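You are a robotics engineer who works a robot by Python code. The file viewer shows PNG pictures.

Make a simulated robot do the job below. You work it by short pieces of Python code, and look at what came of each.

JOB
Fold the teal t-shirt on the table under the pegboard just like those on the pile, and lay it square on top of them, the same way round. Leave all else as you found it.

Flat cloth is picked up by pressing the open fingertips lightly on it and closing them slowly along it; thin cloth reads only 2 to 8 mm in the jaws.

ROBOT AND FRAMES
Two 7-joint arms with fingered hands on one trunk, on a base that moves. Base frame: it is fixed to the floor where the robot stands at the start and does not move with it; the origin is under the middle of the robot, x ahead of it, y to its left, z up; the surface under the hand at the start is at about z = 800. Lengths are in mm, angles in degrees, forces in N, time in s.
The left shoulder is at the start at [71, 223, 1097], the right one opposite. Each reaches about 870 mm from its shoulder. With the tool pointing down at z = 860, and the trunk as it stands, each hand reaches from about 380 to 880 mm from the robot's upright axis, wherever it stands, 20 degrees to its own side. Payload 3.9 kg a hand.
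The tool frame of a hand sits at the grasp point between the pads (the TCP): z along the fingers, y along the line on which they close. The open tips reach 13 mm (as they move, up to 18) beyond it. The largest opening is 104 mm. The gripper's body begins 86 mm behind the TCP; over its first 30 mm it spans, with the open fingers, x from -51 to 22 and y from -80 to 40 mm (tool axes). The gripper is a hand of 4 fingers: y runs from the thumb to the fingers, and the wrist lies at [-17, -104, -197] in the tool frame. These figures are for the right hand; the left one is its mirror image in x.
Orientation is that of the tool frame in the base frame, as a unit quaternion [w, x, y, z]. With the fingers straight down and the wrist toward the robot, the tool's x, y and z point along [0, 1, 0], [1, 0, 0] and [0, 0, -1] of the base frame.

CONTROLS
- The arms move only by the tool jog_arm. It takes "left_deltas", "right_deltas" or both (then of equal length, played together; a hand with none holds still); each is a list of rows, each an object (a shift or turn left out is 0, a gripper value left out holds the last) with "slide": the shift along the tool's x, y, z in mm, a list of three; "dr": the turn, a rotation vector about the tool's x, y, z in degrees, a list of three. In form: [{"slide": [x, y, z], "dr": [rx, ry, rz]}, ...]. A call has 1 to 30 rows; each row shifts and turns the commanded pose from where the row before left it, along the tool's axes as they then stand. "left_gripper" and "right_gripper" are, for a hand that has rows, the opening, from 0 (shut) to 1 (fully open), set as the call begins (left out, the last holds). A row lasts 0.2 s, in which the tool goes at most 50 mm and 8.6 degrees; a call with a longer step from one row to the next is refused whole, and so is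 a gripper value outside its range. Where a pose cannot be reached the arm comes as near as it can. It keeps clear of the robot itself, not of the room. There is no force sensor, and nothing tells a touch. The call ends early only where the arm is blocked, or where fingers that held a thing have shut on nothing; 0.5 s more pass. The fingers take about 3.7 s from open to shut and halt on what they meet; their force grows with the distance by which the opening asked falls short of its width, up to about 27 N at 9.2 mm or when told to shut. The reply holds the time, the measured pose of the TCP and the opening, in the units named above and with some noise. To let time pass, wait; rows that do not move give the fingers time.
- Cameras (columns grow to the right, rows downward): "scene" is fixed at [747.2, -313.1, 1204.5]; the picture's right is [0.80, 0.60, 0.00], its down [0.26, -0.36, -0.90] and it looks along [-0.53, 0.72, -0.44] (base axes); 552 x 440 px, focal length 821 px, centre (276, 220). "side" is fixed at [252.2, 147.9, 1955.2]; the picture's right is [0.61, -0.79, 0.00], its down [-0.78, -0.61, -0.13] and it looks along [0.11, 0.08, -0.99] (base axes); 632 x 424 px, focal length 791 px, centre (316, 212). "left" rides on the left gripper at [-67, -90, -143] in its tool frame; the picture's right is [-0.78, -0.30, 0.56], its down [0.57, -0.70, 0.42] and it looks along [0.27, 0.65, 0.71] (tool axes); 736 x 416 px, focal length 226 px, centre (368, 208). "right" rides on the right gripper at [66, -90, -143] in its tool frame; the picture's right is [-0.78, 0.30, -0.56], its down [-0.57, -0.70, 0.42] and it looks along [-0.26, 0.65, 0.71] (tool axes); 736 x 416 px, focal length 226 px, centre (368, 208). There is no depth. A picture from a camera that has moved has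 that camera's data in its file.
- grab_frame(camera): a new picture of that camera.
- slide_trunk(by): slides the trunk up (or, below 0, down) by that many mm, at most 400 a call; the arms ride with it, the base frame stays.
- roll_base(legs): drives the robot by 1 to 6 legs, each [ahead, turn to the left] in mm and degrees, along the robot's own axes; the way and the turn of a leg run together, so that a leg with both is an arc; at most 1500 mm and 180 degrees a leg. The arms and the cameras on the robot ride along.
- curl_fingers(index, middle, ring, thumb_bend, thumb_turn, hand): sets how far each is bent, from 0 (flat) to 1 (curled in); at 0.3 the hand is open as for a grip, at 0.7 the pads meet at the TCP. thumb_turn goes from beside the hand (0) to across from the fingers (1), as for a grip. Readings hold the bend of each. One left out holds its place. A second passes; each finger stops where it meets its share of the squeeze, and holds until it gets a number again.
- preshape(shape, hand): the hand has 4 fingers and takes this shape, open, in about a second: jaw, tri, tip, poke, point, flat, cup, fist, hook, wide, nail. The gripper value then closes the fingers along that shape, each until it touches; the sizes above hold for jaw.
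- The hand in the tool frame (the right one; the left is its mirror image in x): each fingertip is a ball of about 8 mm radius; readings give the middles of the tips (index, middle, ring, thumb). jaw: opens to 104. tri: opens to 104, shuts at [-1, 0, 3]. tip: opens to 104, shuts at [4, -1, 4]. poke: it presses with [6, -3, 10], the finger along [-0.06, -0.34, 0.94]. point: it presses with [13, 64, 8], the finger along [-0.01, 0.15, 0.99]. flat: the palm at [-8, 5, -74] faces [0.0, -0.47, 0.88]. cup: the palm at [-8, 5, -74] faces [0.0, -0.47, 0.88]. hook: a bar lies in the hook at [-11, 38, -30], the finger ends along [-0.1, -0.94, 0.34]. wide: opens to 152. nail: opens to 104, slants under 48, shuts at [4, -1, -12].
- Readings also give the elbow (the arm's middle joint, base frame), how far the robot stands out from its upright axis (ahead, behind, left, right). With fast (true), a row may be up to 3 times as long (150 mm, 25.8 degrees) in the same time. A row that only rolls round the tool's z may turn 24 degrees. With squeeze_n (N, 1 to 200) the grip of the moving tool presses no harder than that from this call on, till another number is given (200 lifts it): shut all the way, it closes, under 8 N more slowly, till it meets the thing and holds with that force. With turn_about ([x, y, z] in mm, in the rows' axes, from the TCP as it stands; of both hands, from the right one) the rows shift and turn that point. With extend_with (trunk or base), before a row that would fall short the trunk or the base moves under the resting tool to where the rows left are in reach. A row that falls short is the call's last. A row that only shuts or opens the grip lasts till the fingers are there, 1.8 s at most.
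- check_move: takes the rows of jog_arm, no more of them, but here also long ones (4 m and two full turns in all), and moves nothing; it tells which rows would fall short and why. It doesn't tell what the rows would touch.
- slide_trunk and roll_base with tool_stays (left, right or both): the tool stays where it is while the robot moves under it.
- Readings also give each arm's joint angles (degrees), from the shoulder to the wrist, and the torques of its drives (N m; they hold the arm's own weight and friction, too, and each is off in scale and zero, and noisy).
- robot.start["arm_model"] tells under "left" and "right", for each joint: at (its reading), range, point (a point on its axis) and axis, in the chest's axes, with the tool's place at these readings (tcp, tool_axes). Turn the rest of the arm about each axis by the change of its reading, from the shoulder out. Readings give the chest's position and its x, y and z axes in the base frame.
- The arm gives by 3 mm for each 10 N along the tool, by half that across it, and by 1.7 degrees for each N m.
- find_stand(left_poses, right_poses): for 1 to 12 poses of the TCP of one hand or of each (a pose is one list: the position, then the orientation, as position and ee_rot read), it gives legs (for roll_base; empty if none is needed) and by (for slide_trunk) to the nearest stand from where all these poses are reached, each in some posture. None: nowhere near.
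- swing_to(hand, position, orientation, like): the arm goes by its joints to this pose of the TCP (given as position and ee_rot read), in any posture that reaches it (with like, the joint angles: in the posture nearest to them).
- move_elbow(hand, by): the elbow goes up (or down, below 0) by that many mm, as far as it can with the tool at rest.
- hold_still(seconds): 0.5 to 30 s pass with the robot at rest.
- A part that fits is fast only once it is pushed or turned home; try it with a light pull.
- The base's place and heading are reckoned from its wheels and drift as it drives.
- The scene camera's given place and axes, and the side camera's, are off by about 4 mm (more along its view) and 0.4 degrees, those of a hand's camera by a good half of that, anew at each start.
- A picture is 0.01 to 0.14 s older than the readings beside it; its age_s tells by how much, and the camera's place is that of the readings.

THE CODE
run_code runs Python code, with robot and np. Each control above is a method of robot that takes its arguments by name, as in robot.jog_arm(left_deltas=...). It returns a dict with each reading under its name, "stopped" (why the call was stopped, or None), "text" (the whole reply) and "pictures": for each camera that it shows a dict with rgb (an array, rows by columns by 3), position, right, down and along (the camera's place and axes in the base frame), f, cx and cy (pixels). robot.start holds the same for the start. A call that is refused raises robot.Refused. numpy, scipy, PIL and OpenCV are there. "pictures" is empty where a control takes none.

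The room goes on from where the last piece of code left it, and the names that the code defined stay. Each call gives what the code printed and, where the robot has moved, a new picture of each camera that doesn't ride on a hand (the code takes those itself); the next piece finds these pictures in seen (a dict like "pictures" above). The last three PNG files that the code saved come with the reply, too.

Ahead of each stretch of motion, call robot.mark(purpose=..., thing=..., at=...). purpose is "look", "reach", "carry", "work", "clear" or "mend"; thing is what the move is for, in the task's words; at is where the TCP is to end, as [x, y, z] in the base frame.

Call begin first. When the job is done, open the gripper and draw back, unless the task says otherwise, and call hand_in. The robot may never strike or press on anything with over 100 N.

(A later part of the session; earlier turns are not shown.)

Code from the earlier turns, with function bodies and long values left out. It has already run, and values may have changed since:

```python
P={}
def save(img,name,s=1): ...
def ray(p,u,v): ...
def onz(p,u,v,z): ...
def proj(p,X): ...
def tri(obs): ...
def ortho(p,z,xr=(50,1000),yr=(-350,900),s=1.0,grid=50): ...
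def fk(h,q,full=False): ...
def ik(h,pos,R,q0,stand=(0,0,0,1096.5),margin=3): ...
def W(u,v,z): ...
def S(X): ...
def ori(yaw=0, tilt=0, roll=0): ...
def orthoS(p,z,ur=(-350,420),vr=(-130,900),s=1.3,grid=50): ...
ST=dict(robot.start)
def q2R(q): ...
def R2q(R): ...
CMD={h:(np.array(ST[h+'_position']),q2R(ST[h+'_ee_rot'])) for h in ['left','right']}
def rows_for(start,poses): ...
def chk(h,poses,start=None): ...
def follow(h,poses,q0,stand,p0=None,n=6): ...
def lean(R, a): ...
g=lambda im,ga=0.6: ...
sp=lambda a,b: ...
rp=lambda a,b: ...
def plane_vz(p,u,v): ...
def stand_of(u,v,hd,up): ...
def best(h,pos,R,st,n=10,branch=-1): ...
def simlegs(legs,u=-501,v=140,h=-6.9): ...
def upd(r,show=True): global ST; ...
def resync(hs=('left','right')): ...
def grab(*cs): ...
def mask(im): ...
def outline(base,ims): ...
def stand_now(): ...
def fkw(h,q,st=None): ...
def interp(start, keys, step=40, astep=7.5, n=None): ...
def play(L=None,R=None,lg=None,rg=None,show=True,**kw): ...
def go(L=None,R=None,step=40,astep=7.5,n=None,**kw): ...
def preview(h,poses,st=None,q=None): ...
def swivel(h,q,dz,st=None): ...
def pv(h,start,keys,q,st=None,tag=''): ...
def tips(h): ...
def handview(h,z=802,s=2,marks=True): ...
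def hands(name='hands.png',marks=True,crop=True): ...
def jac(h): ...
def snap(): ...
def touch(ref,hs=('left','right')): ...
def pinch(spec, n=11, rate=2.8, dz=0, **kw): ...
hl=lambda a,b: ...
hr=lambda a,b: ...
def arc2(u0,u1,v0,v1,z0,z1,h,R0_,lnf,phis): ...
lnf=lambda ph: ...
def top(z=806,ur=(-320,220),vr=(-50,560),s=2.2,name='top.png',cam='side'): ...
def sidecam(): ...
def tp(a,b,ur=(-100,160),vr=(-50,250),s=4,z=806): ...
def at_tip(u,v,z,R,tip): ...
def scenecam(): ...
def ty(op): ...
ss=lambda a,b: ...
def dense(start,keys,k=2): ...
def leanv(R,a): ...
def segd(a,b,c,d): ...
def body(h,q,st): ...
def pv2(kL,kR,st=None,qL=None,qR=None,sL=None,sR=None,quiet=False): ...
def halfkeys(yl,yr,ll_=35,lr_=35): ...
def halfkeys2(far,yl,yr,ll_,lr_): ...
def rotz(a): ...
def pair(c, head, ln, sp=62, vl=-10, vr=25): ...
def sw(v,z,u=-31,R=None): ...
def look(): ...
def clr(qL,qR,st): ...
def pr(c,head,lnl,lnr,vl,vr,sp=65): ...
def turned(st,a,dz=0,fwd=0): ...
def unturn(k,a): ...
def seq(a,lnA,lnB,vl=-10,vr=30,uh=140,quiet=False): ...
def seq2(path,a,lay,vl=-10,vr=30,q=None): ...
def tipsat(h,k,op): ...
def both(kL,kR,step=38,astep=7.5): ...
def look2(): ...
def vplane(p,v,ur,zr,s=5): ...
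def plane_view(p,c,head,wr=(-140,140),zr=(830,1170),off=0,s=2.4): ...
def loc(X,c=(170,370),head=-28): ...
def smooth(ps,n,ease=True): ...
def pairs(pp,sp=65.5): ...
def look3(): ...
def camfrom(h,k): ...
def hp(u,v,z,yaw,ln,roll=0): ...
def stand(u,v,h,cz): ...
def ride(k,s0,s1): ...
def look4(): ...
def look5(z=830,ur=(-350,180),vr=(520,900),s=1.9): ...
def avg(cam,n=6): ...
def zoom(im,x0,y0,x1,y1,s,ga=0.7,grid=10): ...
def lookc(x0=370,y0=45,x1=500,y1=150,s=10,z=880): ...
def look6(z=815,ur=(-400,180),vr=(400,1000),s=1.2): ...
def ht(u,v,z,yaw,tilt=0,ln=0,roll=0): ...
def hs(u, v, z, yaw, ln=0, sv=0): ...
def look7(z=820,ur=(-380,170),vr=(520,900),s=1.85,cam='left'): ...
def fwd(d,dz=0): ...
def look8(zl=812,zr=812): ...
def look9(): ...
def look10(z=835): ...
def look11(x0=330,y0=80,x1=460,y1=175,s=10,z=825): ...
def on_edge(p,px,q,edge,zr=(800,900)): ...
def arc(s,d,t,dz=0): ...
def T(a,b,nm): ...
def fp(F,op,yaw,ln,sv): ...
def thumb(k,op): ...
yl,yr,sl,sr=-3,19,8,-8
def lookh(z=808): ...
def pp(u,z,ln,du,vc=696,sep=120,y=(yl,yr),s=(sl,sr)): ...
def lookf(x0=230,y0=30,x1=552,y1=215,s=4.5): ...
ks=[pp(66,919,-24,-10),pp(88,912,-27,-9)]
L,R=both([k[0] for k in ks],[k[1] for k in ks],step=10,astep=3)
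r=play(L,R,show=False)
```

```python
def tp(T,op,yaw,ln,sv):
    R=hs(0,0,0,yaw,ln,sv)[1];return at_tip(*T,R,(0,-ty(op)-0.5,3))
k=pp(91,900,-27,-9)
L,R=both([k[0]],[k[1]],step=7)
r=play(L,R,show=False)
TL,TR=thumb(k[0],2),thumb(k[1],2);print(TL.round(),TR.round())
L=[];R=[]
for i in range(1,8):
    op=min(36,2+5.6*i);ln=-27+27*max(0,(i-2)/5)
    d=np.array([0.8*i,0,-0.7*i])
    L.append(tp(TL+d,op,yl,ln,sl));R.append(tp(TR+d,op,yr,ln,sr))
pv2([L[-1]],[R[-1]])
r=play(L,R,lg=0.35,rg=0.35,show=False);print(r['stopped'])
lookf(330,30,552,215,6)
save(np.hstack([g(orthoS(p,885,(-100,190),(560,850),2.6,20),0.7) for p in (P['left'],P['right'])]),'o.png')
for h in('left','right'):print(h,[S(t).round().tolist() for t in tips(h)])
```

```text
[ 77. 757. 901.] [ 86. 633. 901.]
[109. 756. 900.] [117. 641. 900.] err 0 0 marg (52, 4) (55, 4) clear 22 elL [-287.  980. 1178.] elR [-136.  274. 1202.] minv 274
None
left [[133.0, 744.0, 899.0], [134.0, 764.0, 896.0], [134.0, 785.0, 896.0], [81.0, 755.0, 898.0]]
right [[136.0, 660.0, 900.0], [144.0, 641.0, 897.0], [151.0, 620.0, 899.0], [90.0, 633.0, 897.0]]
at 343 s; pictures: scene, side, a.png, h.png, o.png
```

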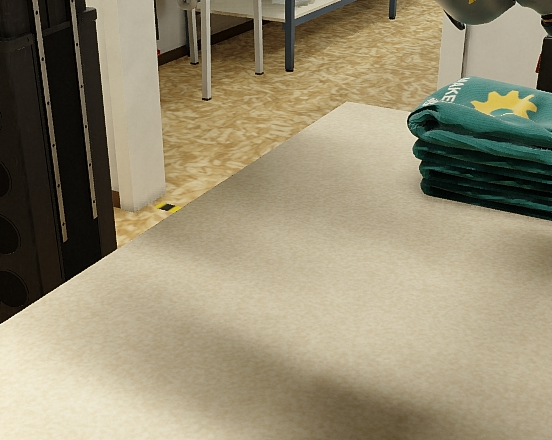

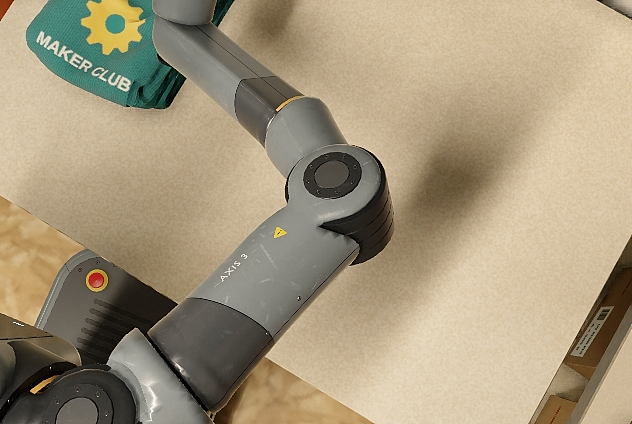

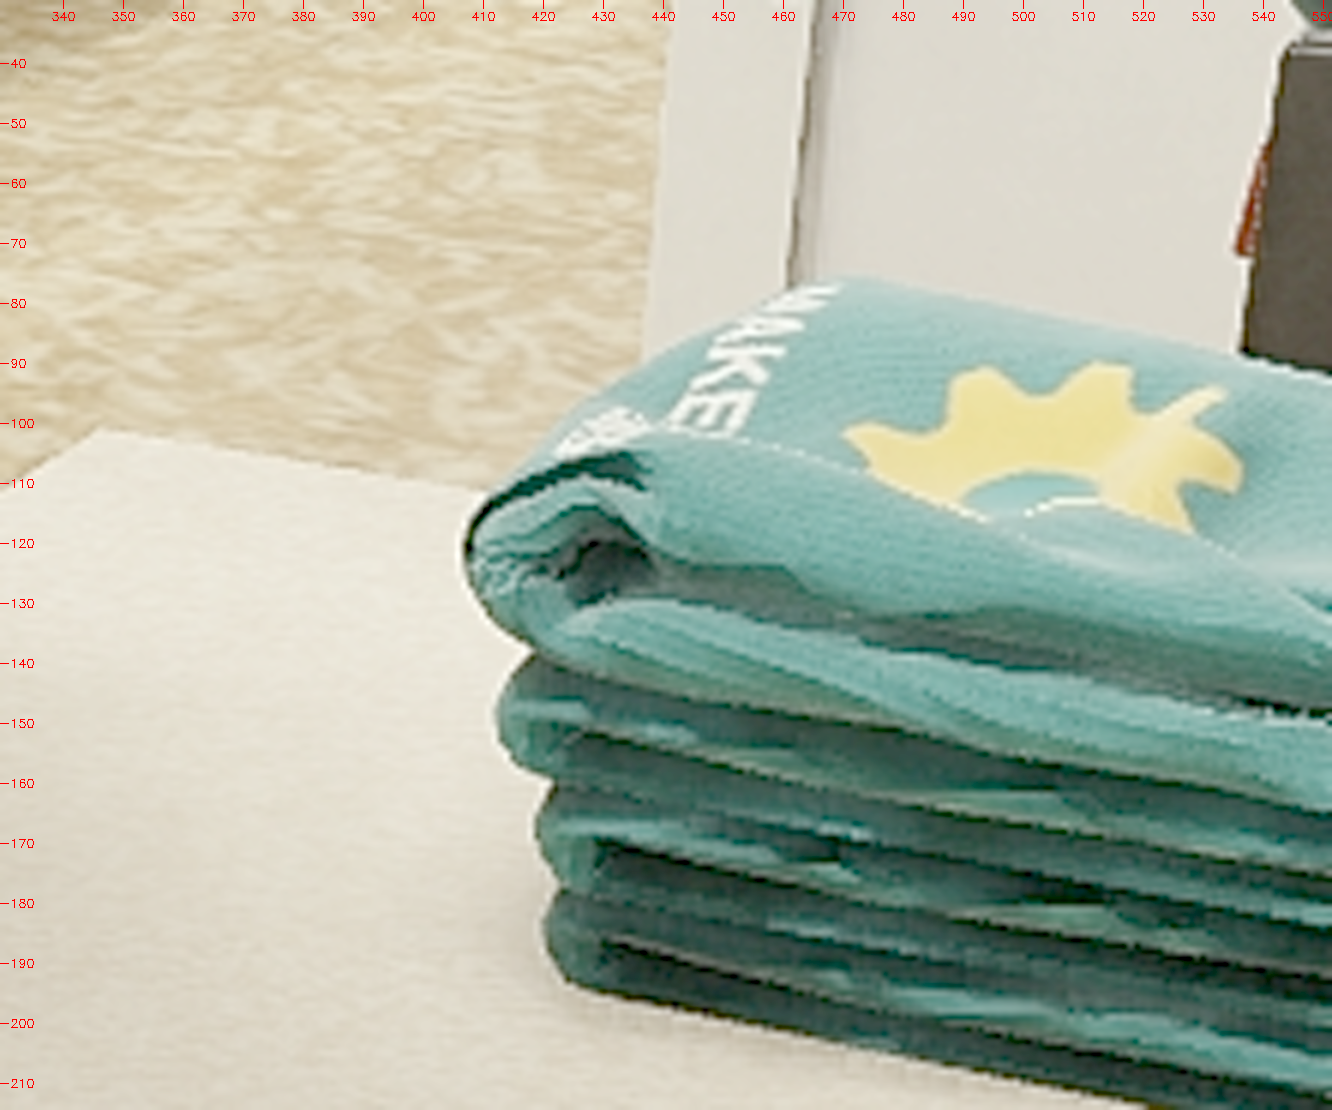

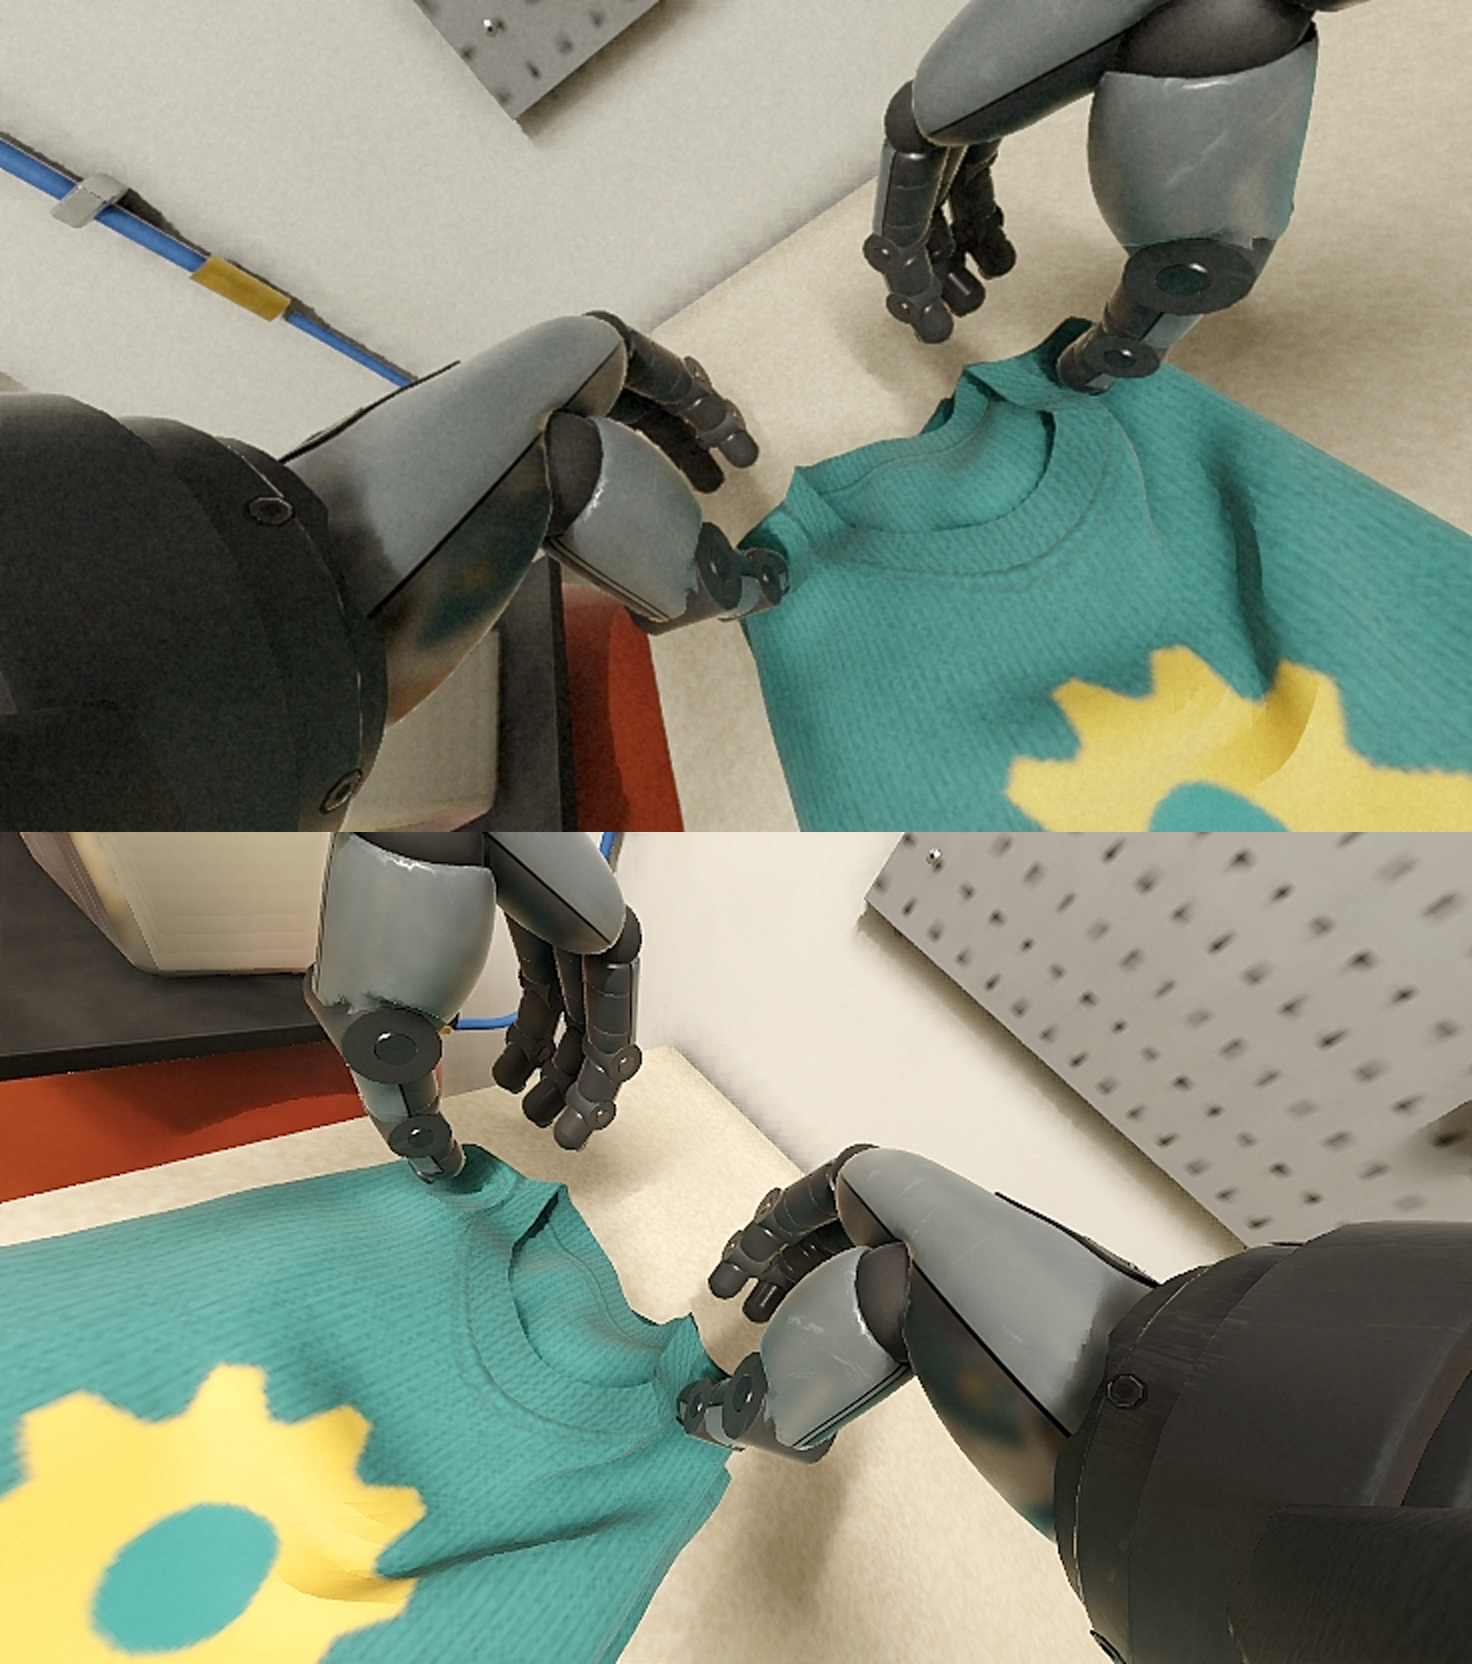

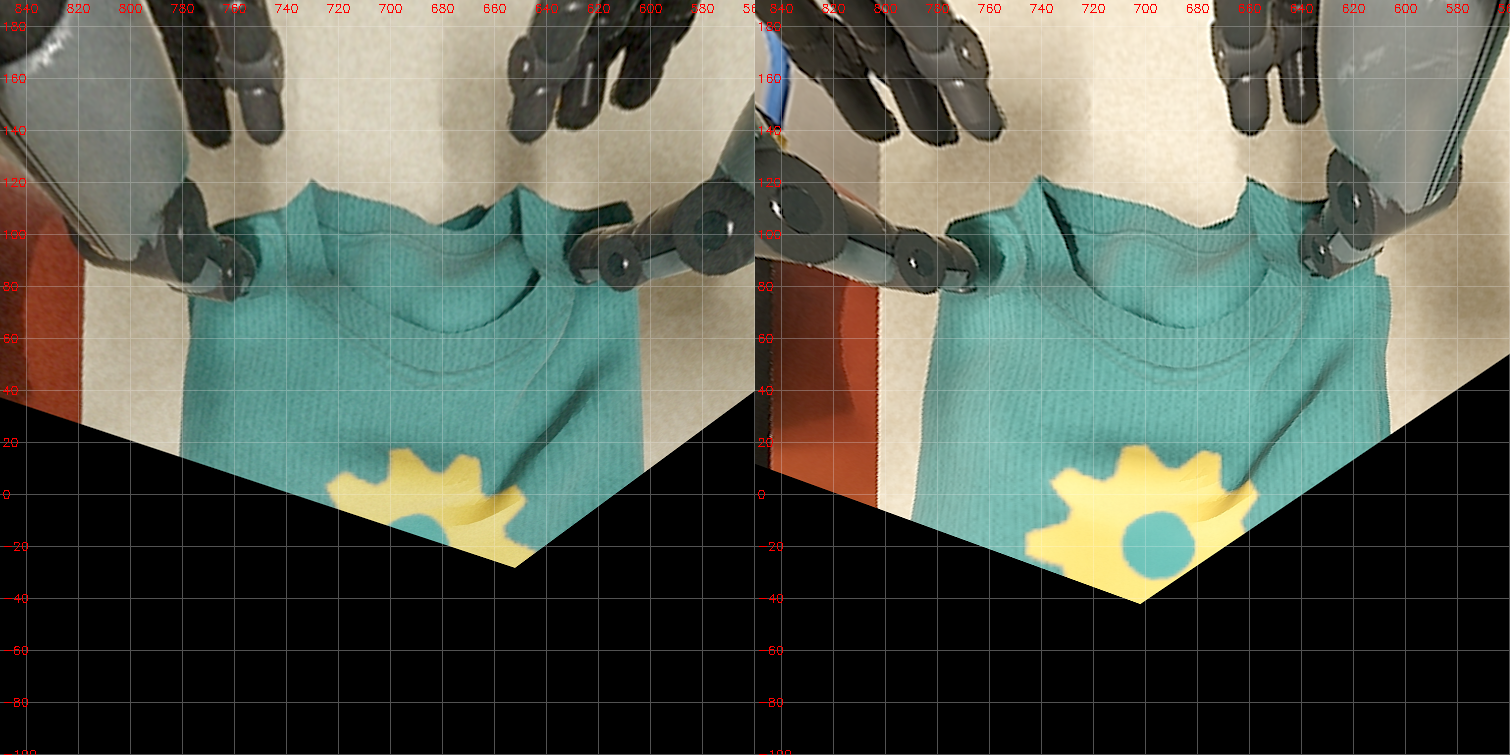

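```python
robot.mark(purpose='clear',thing='folded teal t-shirt',at=W(20,698,985).tolist())
kL=[hs(111,758,925,-3,0,8),hs(85,768,965,-5,-6,6),hs(30,778,985,-6,-12,4)]
kR=[hs(119,638,925,19,0,-8),hs(90,628,965,19,-6,-6),hs(32,618,985,19,-12,-4)]
pv2(kL,kR)
L,R=both(kL,kR,step=22)
r=play(L,R,show=False);print(r['stopped'])
lookf(330,30,552,215,6)
save(np.hstack([g(orthoS(p,880,(-170,190),(560,850),1.9,20),0.7) for p in (P['left'],P['right'],sidecam())]),'o.png')
```

```text
[111. 758. 925.] [119. 638. 925.] err 0 0 marg (50, 4) (51, 3) clear 27 elL [-283.  986. 1199.] elR [-128.  272. 1237.] minv 272
[ 85. 768. 965.] [ 90. 628. 965.] err 0 0 marg (43, 4) (43, 4) clear 34 elL [-288. 1001. 1233.] elR [-128.  257. 1275.] minv 257
[ 30. 778. 985.] [ 32. 618. 985.] err 0 0 marg (32, 4) (32, 4) clear 48 elL [-311. 1022. 1257.] elR [-135.  238. 1297.] minv 238
None
at 345 s; pictures: scene, side, a.png, h.png, o.png
```

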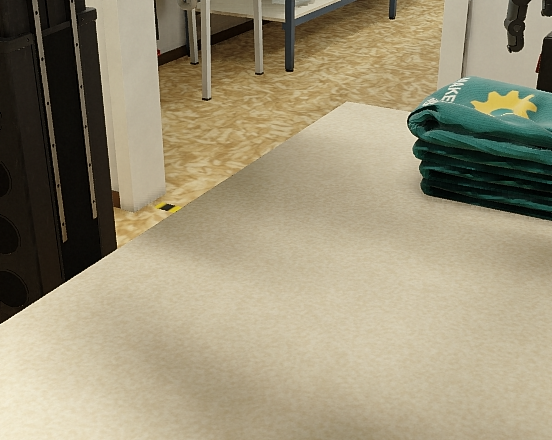

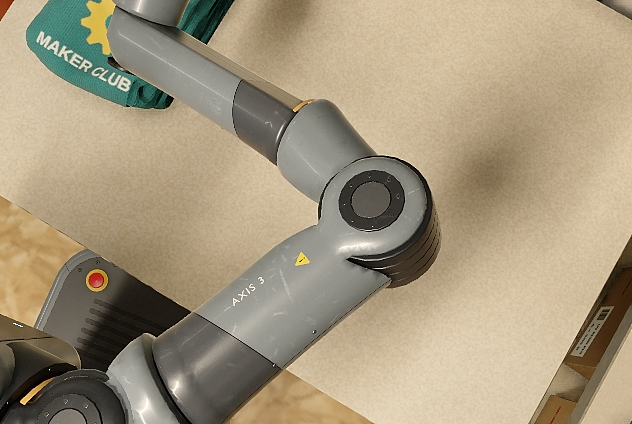

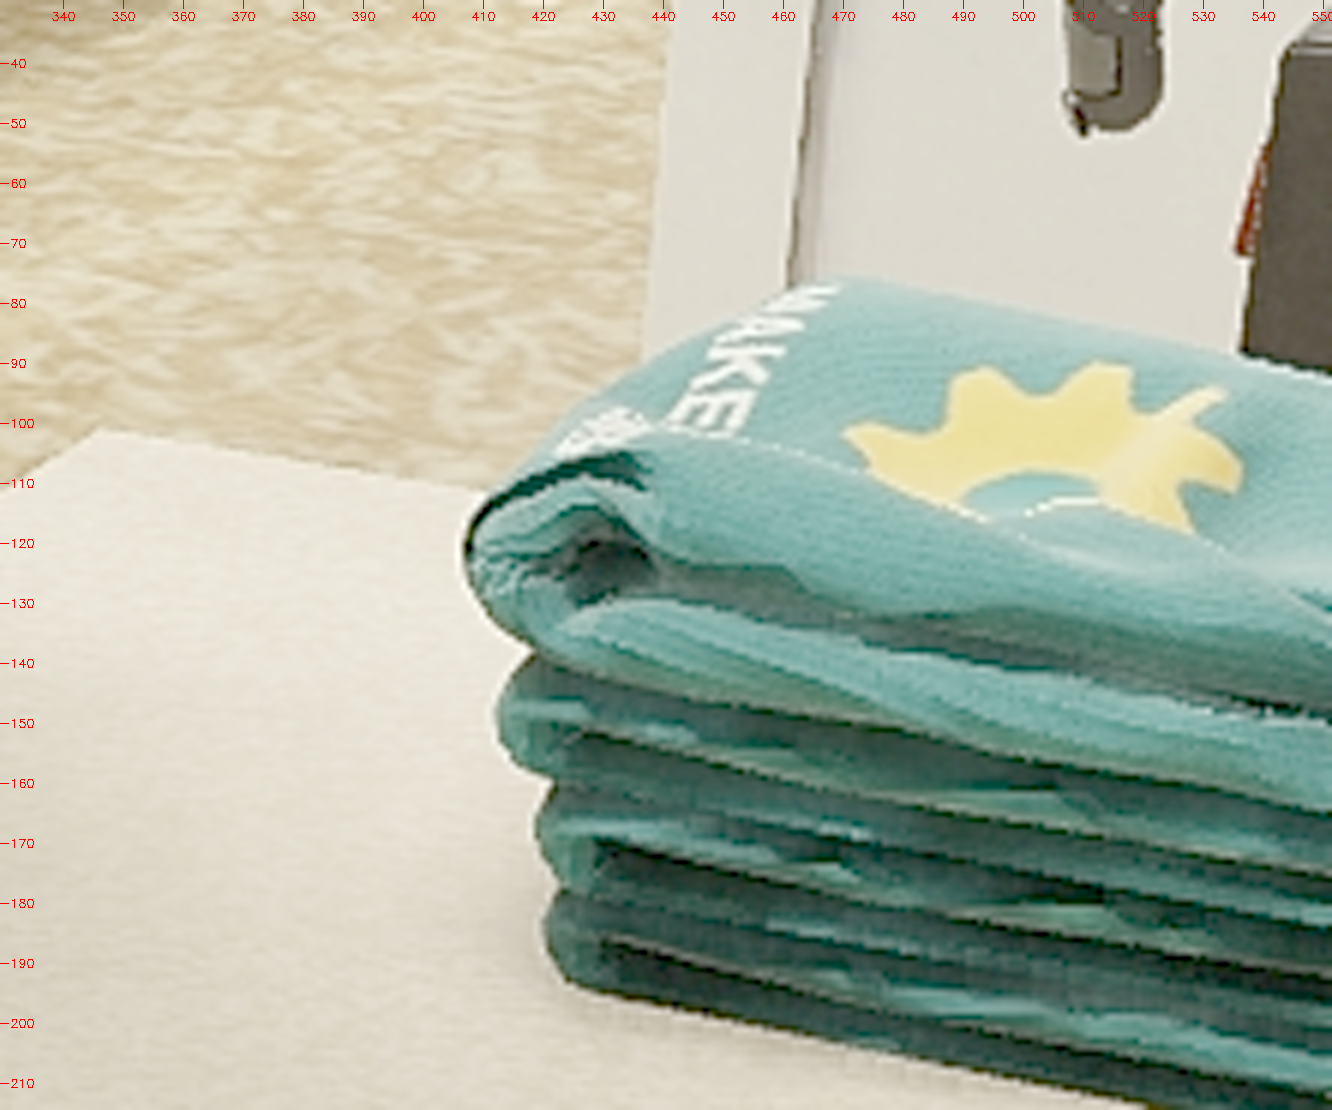

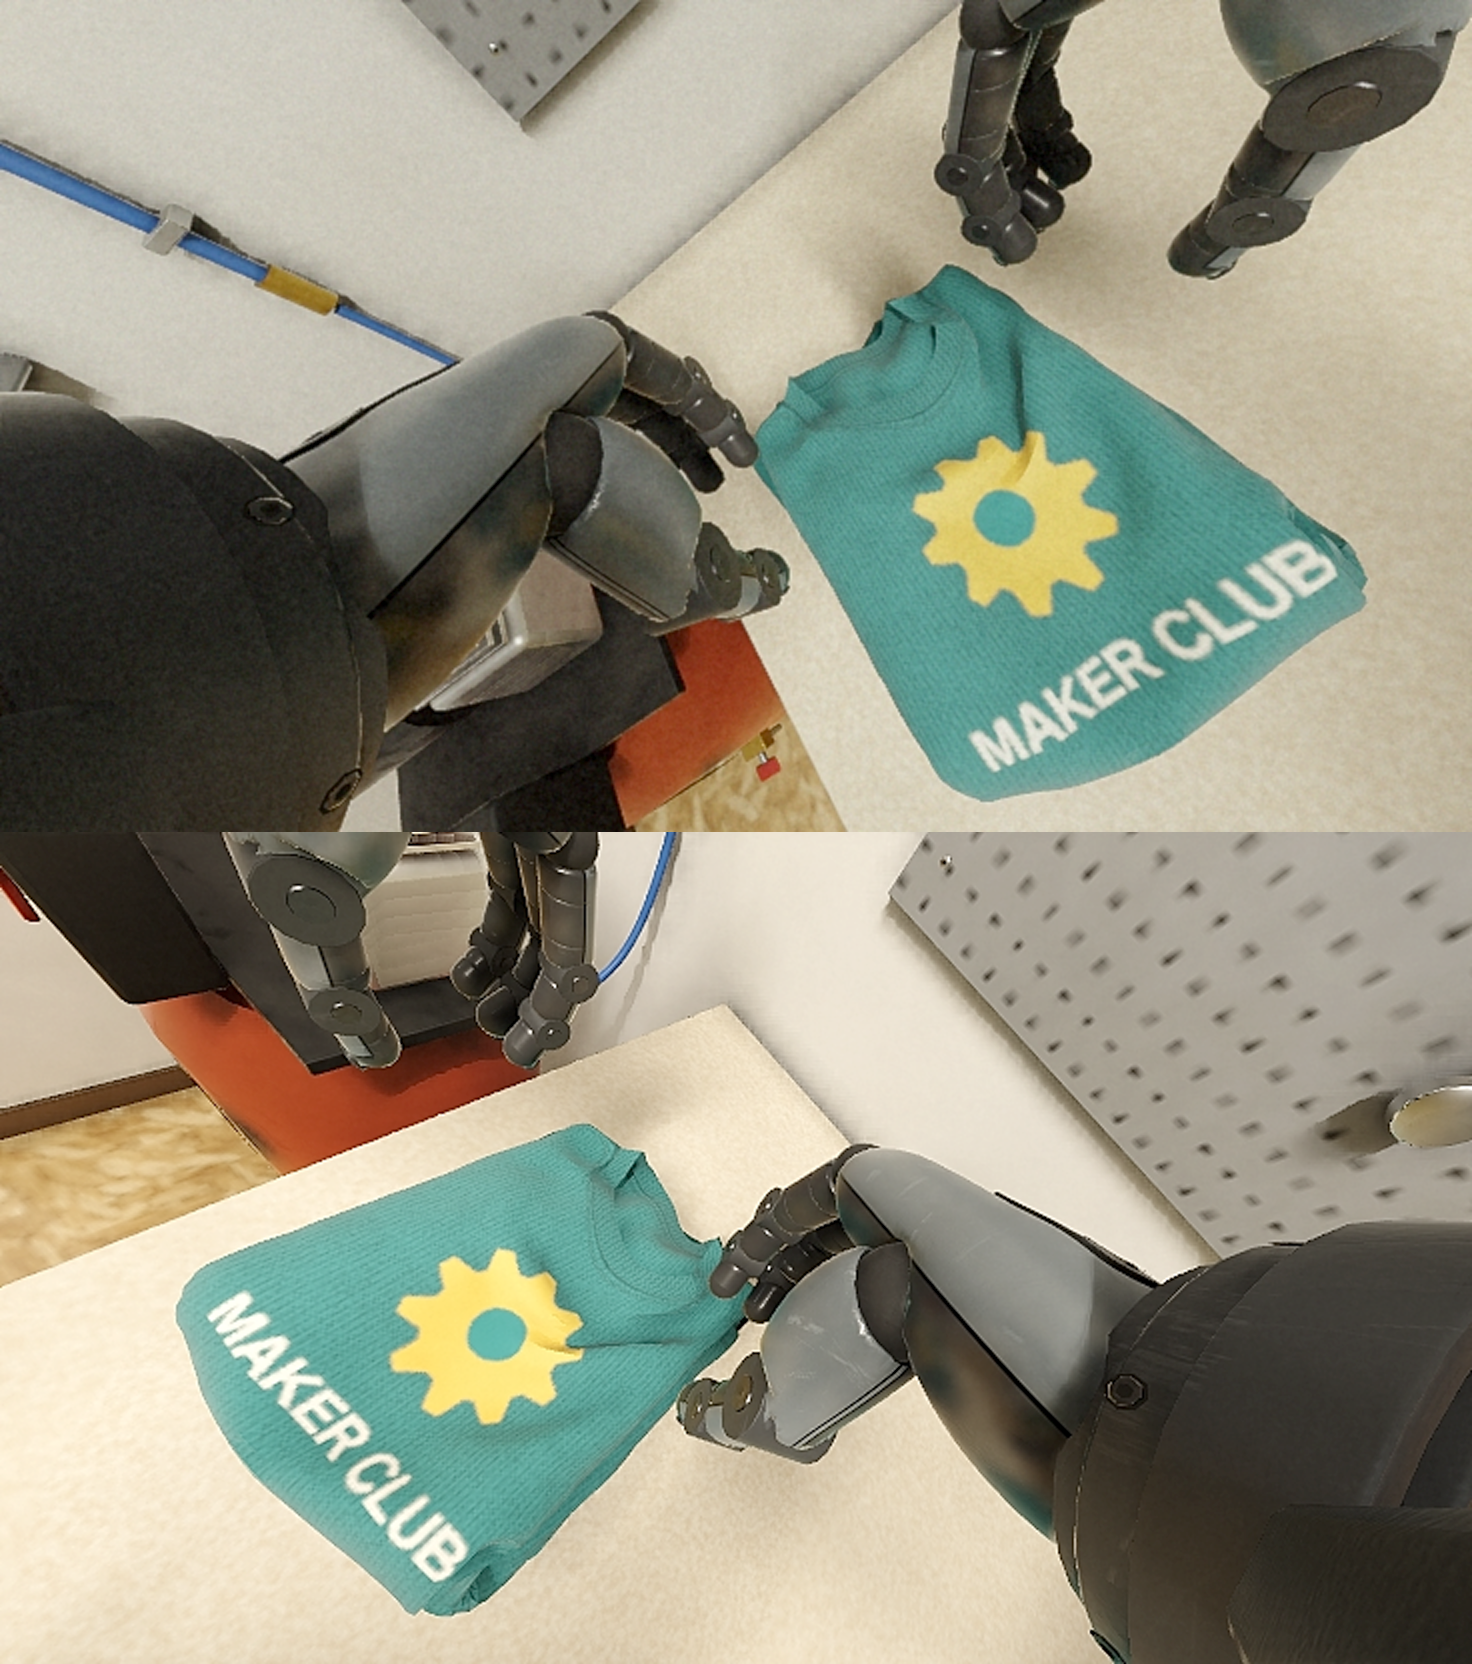

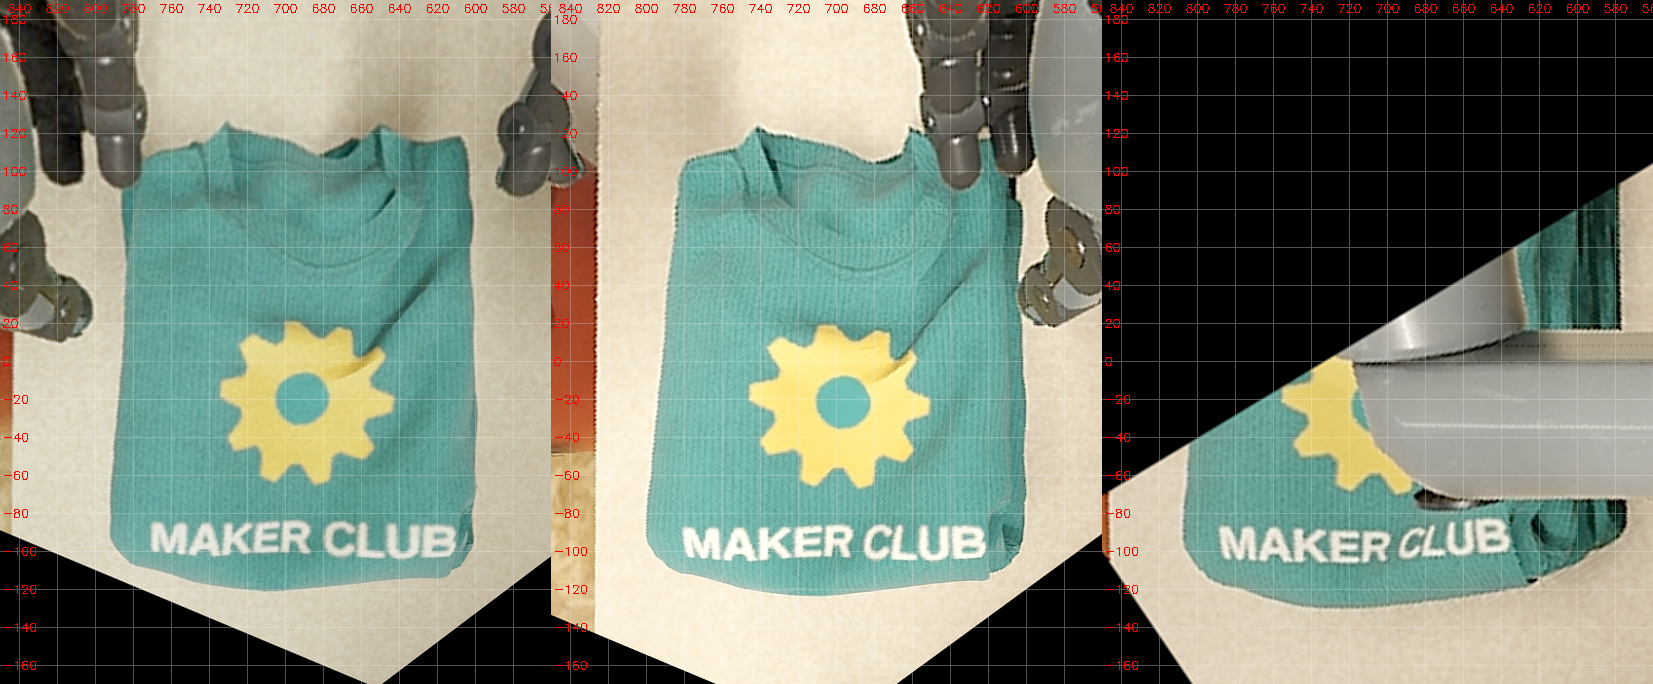

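```python
sd=avg('side',5).astype(np.uint8);sc=avg('scene',6).astype(np.uint8)
save(g(zoom(sd,15,0,185,120,8),0.8),'a.png')
save(g(zoom(sc,400,60,552,200,8),0.8),'h.png')
save(g(zoom(robot.start['pictures']['scene']['rgb'],400,60,552,220,7),0.6),'o.png')
```

```text
at 345 s; pictures: a.png, h.png, o.png
```

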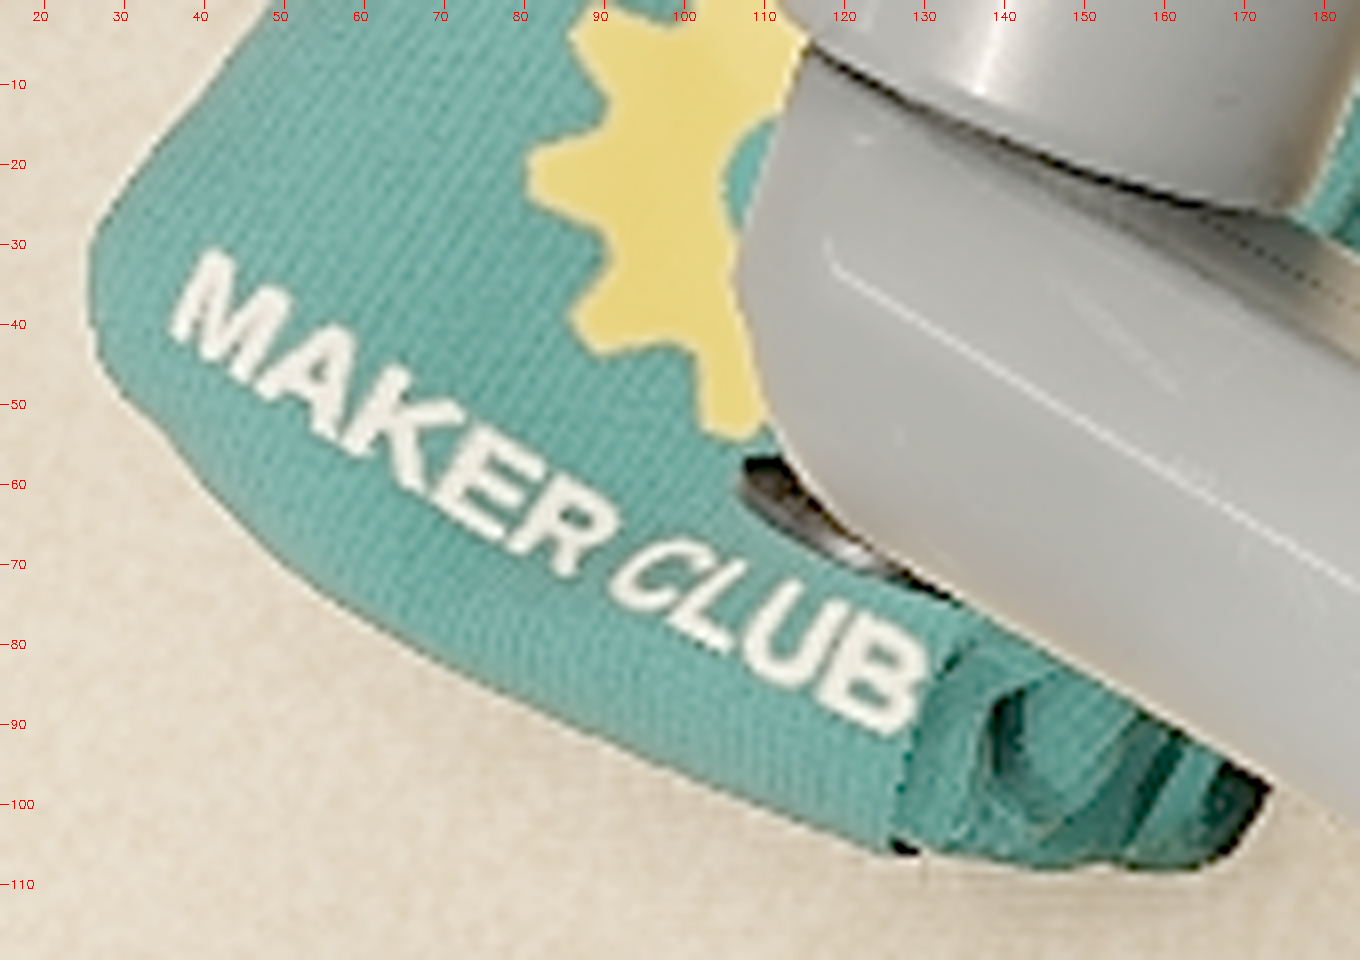

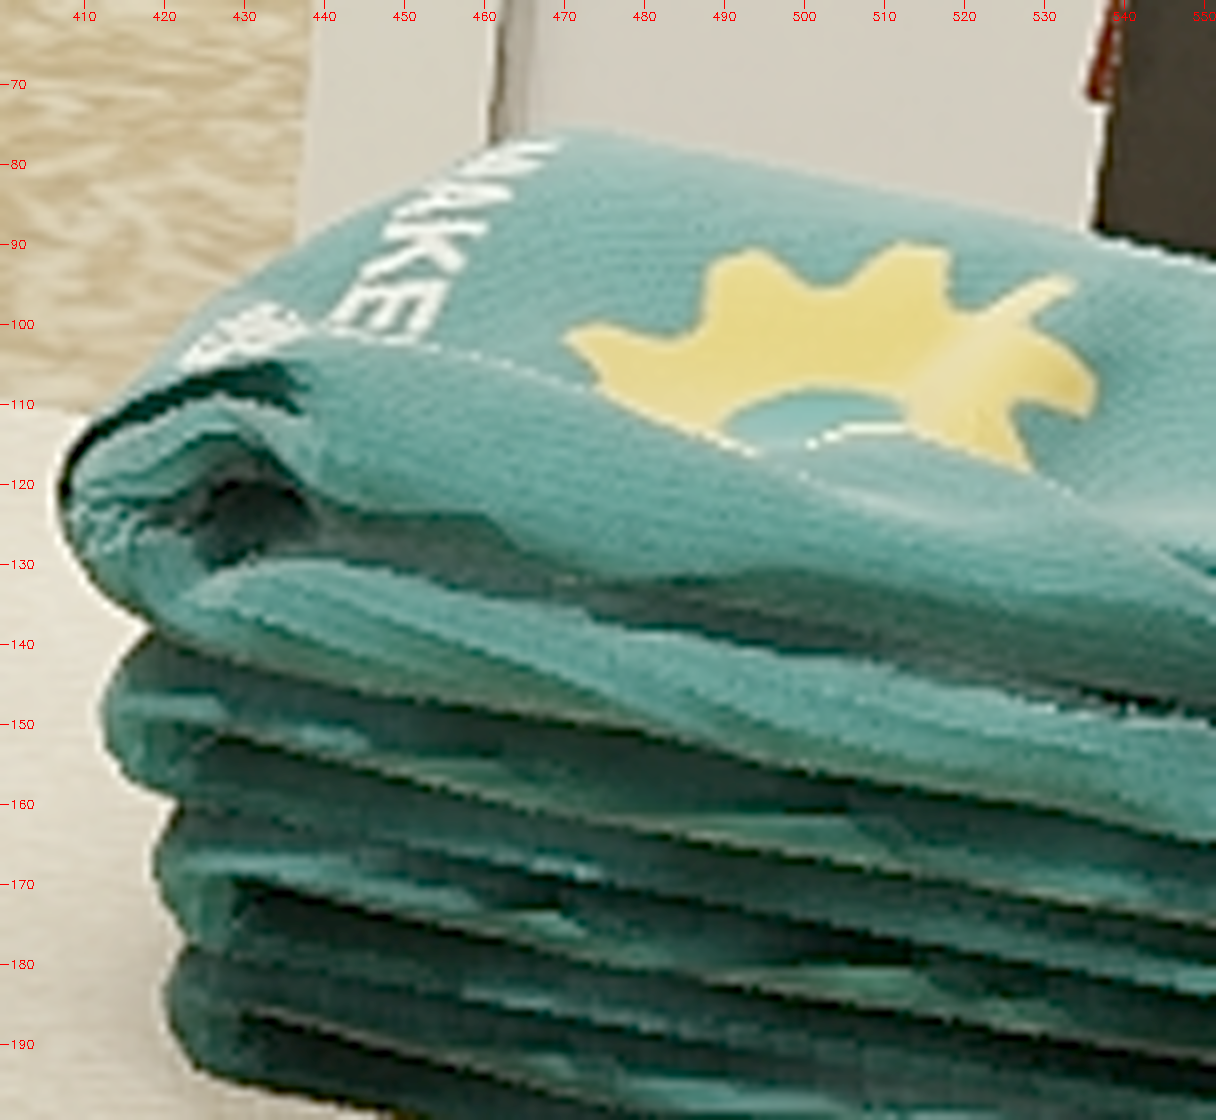

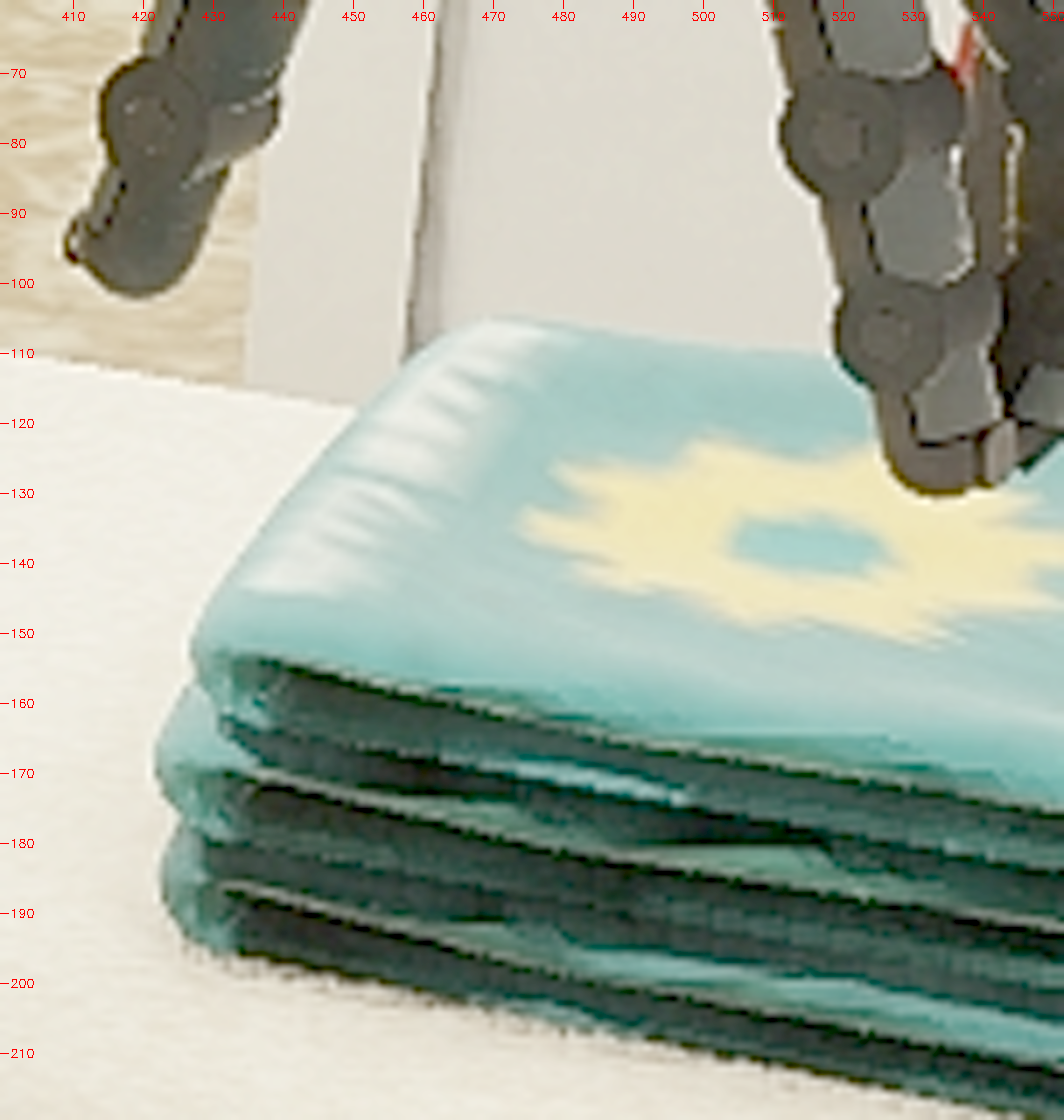

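```python
def TS(a,b,nm):
    X,e=tri([(sidecam(),*a),(scenecam(),*b)]);print(nm,S(X).round(),e)
TS((41.5,31),(469,77.5),'M top left')
TS((63.5,45.5),(459,88),'K top')
TS((80.5,59),(455,96),'E top')
TS((126,90),(423,104),'B bottom')
TS((81,21),(492,91),'tooth')
TS((87,42),(471,101),'tooth2')
TS((87,3),(515,90),'tooth3')
# dense height from the two hand cameras
def heights(z0=850,z1=925):
    ur,vr=(-130,130),(590,810);zs=np.arange(z0,z1,2.0);best=None
    cost=[]
    for z in zs:
        a=orthoS(P['left'],z,ur,vr,2,0).astype(np.float32).mean(2);b=orthoS(P['right'],z,ur,vr,2,0).astype(np.float32).mean(2)
        cost.append((a,b))
    return zs,cost
print(S(np.array(P['left']['position'])).round(),S(np.array(P['right']['position'])).round())
```

```text
M top left [-92. 778. 895.] [array([-0.2,  2.3]), array([ 2.4, -0.6])]
K top [-93. 742. 891.] [array([-0.2,  2.4]), array([ 2.5, -0.6])]
E top [-93. 715. 886.] [array([ 0.1, -0.5]), array([-0.6,  0.1])]
B bottom [-102.  630.  899.] [array([-0.1,  1.5]), array([ 1.7, -0.4])]
tooth [-51. 740. 894.] [array([-0.2,  1.8]), array([ 2. , -0.5])]
tooth2 [-70. 720. 883.] [array([-0.2,  1.9]), array([ 2.1, -0.5])]
tooth3 [-24. 746. 897.] [array([-0.2,  1.3]), array([ 1.5, -0.4])]
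[ -37.  733. 1150.] [ -45.  640. 1151.]
at 345 s; pictures: none, as the robot has not moved
```

```python
def flat(h,u,v,z,yaw,pitch=0):
    # pose with the pad of the middle fingertip (approx.) at u,v,z; pitch>0: fingers slope down
    R=ori(yaw,28-pitch);sx=-1 if h=='left' else 1
    return at_tip(u,v,z,R,(-11*sx,104,-21))
print(flat('right',0,0,0,0)[1]@np.array([0,-0.47,0.88]),S(W(0,0,0)+flat('right',0,0,0,0)[1]@np.array([0,0.88,0.47])).round(2))
s0=stand_now()
for back in (0,70,140):
    stb=arc(s0,-back,2.5*back/140);print('back',back)
    a,b=ride(CMD['left'],s0,stb),ride(CMD['right'],s0,stb)
    k1=[flat('left',-15,753,950,-14,8),flat('left',-15,753,890,-14,3),flat('left',-60,753,930,-14,10),flat('left',-150,753,900,-14,15),flat('left',-145,753,846,-14,15),flat('left',-110,753,846,-14,15)]
    k2=[flat('right',-15,647,950,18,8),flat('right',-15,647,890,18,3),flat('right',-60,647,930,18,10),flat('right',-150,647,900,18,15),flat('right',-145,647,846,18,15),flat('right',-110,647,846,18,15)]
    pv2(k1,k2,stb)
```

```text
[-1.83724383e-03 -2.20206276e-04 -9.97645516e-01] [ 1.  0. -0.]
back 0
[-106.  764.  895.] [-105.  629.  895.] err 0 0 marg (18, 4) (22, 4) clear 41 elL [-481. 1054. 1173.] elR [-155.  255. 1166.] minv 225
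[-101.  763.  827.] [-100.  631.  827.] err 0 0 marg (35, 4) (31, 3) clear 42 elL [-502. 1023. 1113.] elR [-169.  274. 1129.] minv 263
[-152.  765.  878.] [-151.  629.  878.] err 0 0 marg (15, 4) (21, 4) clear 40 elL [-506. 1056. 1181.] elR [-164.  264. 1142.] minv 264
[-246.  766.  856.] [-245.  628.  856.] err 0 0 marg (10, 4) (15, 6) clear 37 elL [-543. 1059. 1210.] elR [-189.  287. 1097.] minv 271
[-241.  766.  802.] [-240.  628.  802.] err 0 0 marg (22, 4) (22, 6) clear 37 elL [-544. 1045. 1167.] elR [-198.  292. 1085.] minv 289
[-206.  766.  802.] [-205.  628.  802.] err 0 0 marg (24, 4) (26, 6) clear 37 elL [-525. 1044. 1155.] elR [-187.  284. 1100.] minv 284
back 70
[-106.  764.  895.] [-105.  629.  895.] err 0 0 marg (27, 4) (29, 4) clear 41 elL [-519. 1029. 1145.] elR [-214.  246. 1180.] minv 227
[-101.  763.  827.] [-100.  631.  827.] err 0 0 marg (44, 4) (36, 3) clear 42 elL [-554.  981. 1072.] elR [-227.  266. 1140.] minv 255
[-152.  765.  878.] [-151.  629.  878.] err 0 0 marg (23, 4) (26, 4) clear 40 elL [-553. 1031. 1144.] elR [-220.  251. 1161.] minv 251
[-246.  766.  856.] [-245.  628.  856.] err 0 0 marg (15, 4) (22, 4) clear 37 elL [-606. 1038. 1169.] elR [-236.  267. 1124.] minv 255
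[-241.  766.  802.] [-240.  628.  802.] err 0 0 marg (26, 4) (30, 6) clear 37 elL [-609. 1019. 1129.] elR [-246.  275. 1107.] minv 270
[-206.  766.  802.] [-205.  628.  802.] err 0 0 marg (29, 4) (34, 3) clear 37 elL [-581. 1018. 1121.] elR [-238.  271. 1119.] minv 271
back 140
[-106.  764.  895.] [-105.  629.  895.] err 0 0 marg (39, 4) (39, 4) clear 41 elL [-547.  999. 1131.] elR [-272.  247. 1187.] minv 229
[-101.  763.  827.] [-100.  631.  827.] err 0 0 marg (55, 4) (41, 3) clear 42 elL [-577.  946. 1057.] elR [-286.  267. 1144.] minv 256
[-152.  765.  878.] [-151.  629.  878.] err 0 0 marg (33, 4) (35, 4) clear 40 elL [-583. 1004. 1124.] elR [-278.  247. 1173.] minv 247
[-246.  766.  856.] [-245.  628.  856.] err 0 0 marg (22, 4) (27, 4) clear 37 elL [-641. 1018. 1141.] elR [-289.  254. 1145.] minv 248
[-241.  766.  802.] [-240.  628.  802.] err 0 0 marg (33, 4) (37, 3) clear 37 elL [-643.  996. 1105.] elR [-299.  265. 1124.] minv 259
[-206.  766.  802.] [-205.  628.  802.] err 0 0 marg (37, 4) (38, 3) clear 37 elL [-613.  992. 1101.] elR [-293.  264. 1133.] minv 264
at 345 s; pictures: none, as the robot has not moved
```

```python
robot.mark(purpose='reach',thing='fold of the folded teal t-shirt (pat it flat)',at=W(-103,697,860).tolist())
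r=robot.roll_base(legs=[[-140,2.5]]);upd(r,False);resync();print(r['stopped'],stand_now())
for h in('left','right'):
    r=robot.preshape(shape='flat',hand=h);upd(r,False);print(r['stopped'])
resync()
print(S(CMD['left'][0]).round(),S(CMD['right'][0]).round())
for h in('left','right'):print(h,ST[h+'_fingertips'],ST[h+'_opening'])
lookf(330,30,552,215,6)
save(np.hstack([g(orthoS(p,880,(-170,190),(560,850),1.9,20),0.7) for p in (P['left'],P['right'],sidecam())]),'o.png')
```

```text
None (-203.9, 365.3, np.float64(17.77544775804935), 1271.9)
None
None
[-117.  779.  986.] [-109.  620.  986.]
left [[-17.1, 95.1, -24.0], [11.3, 104.9, -19.1], [39.0, 97.0, -24.2], [-41.6, 55.3, -47.0]] 0.0
right [[16.1, 91.6, -19.6], [-11.8, 99.1, -12.6], [-38.6, 89.5, -16.3], [45.9, 51.3, -44.0]] 96.0
at 349 s; pictures: scene, side, a.png, h.png, o.png
```

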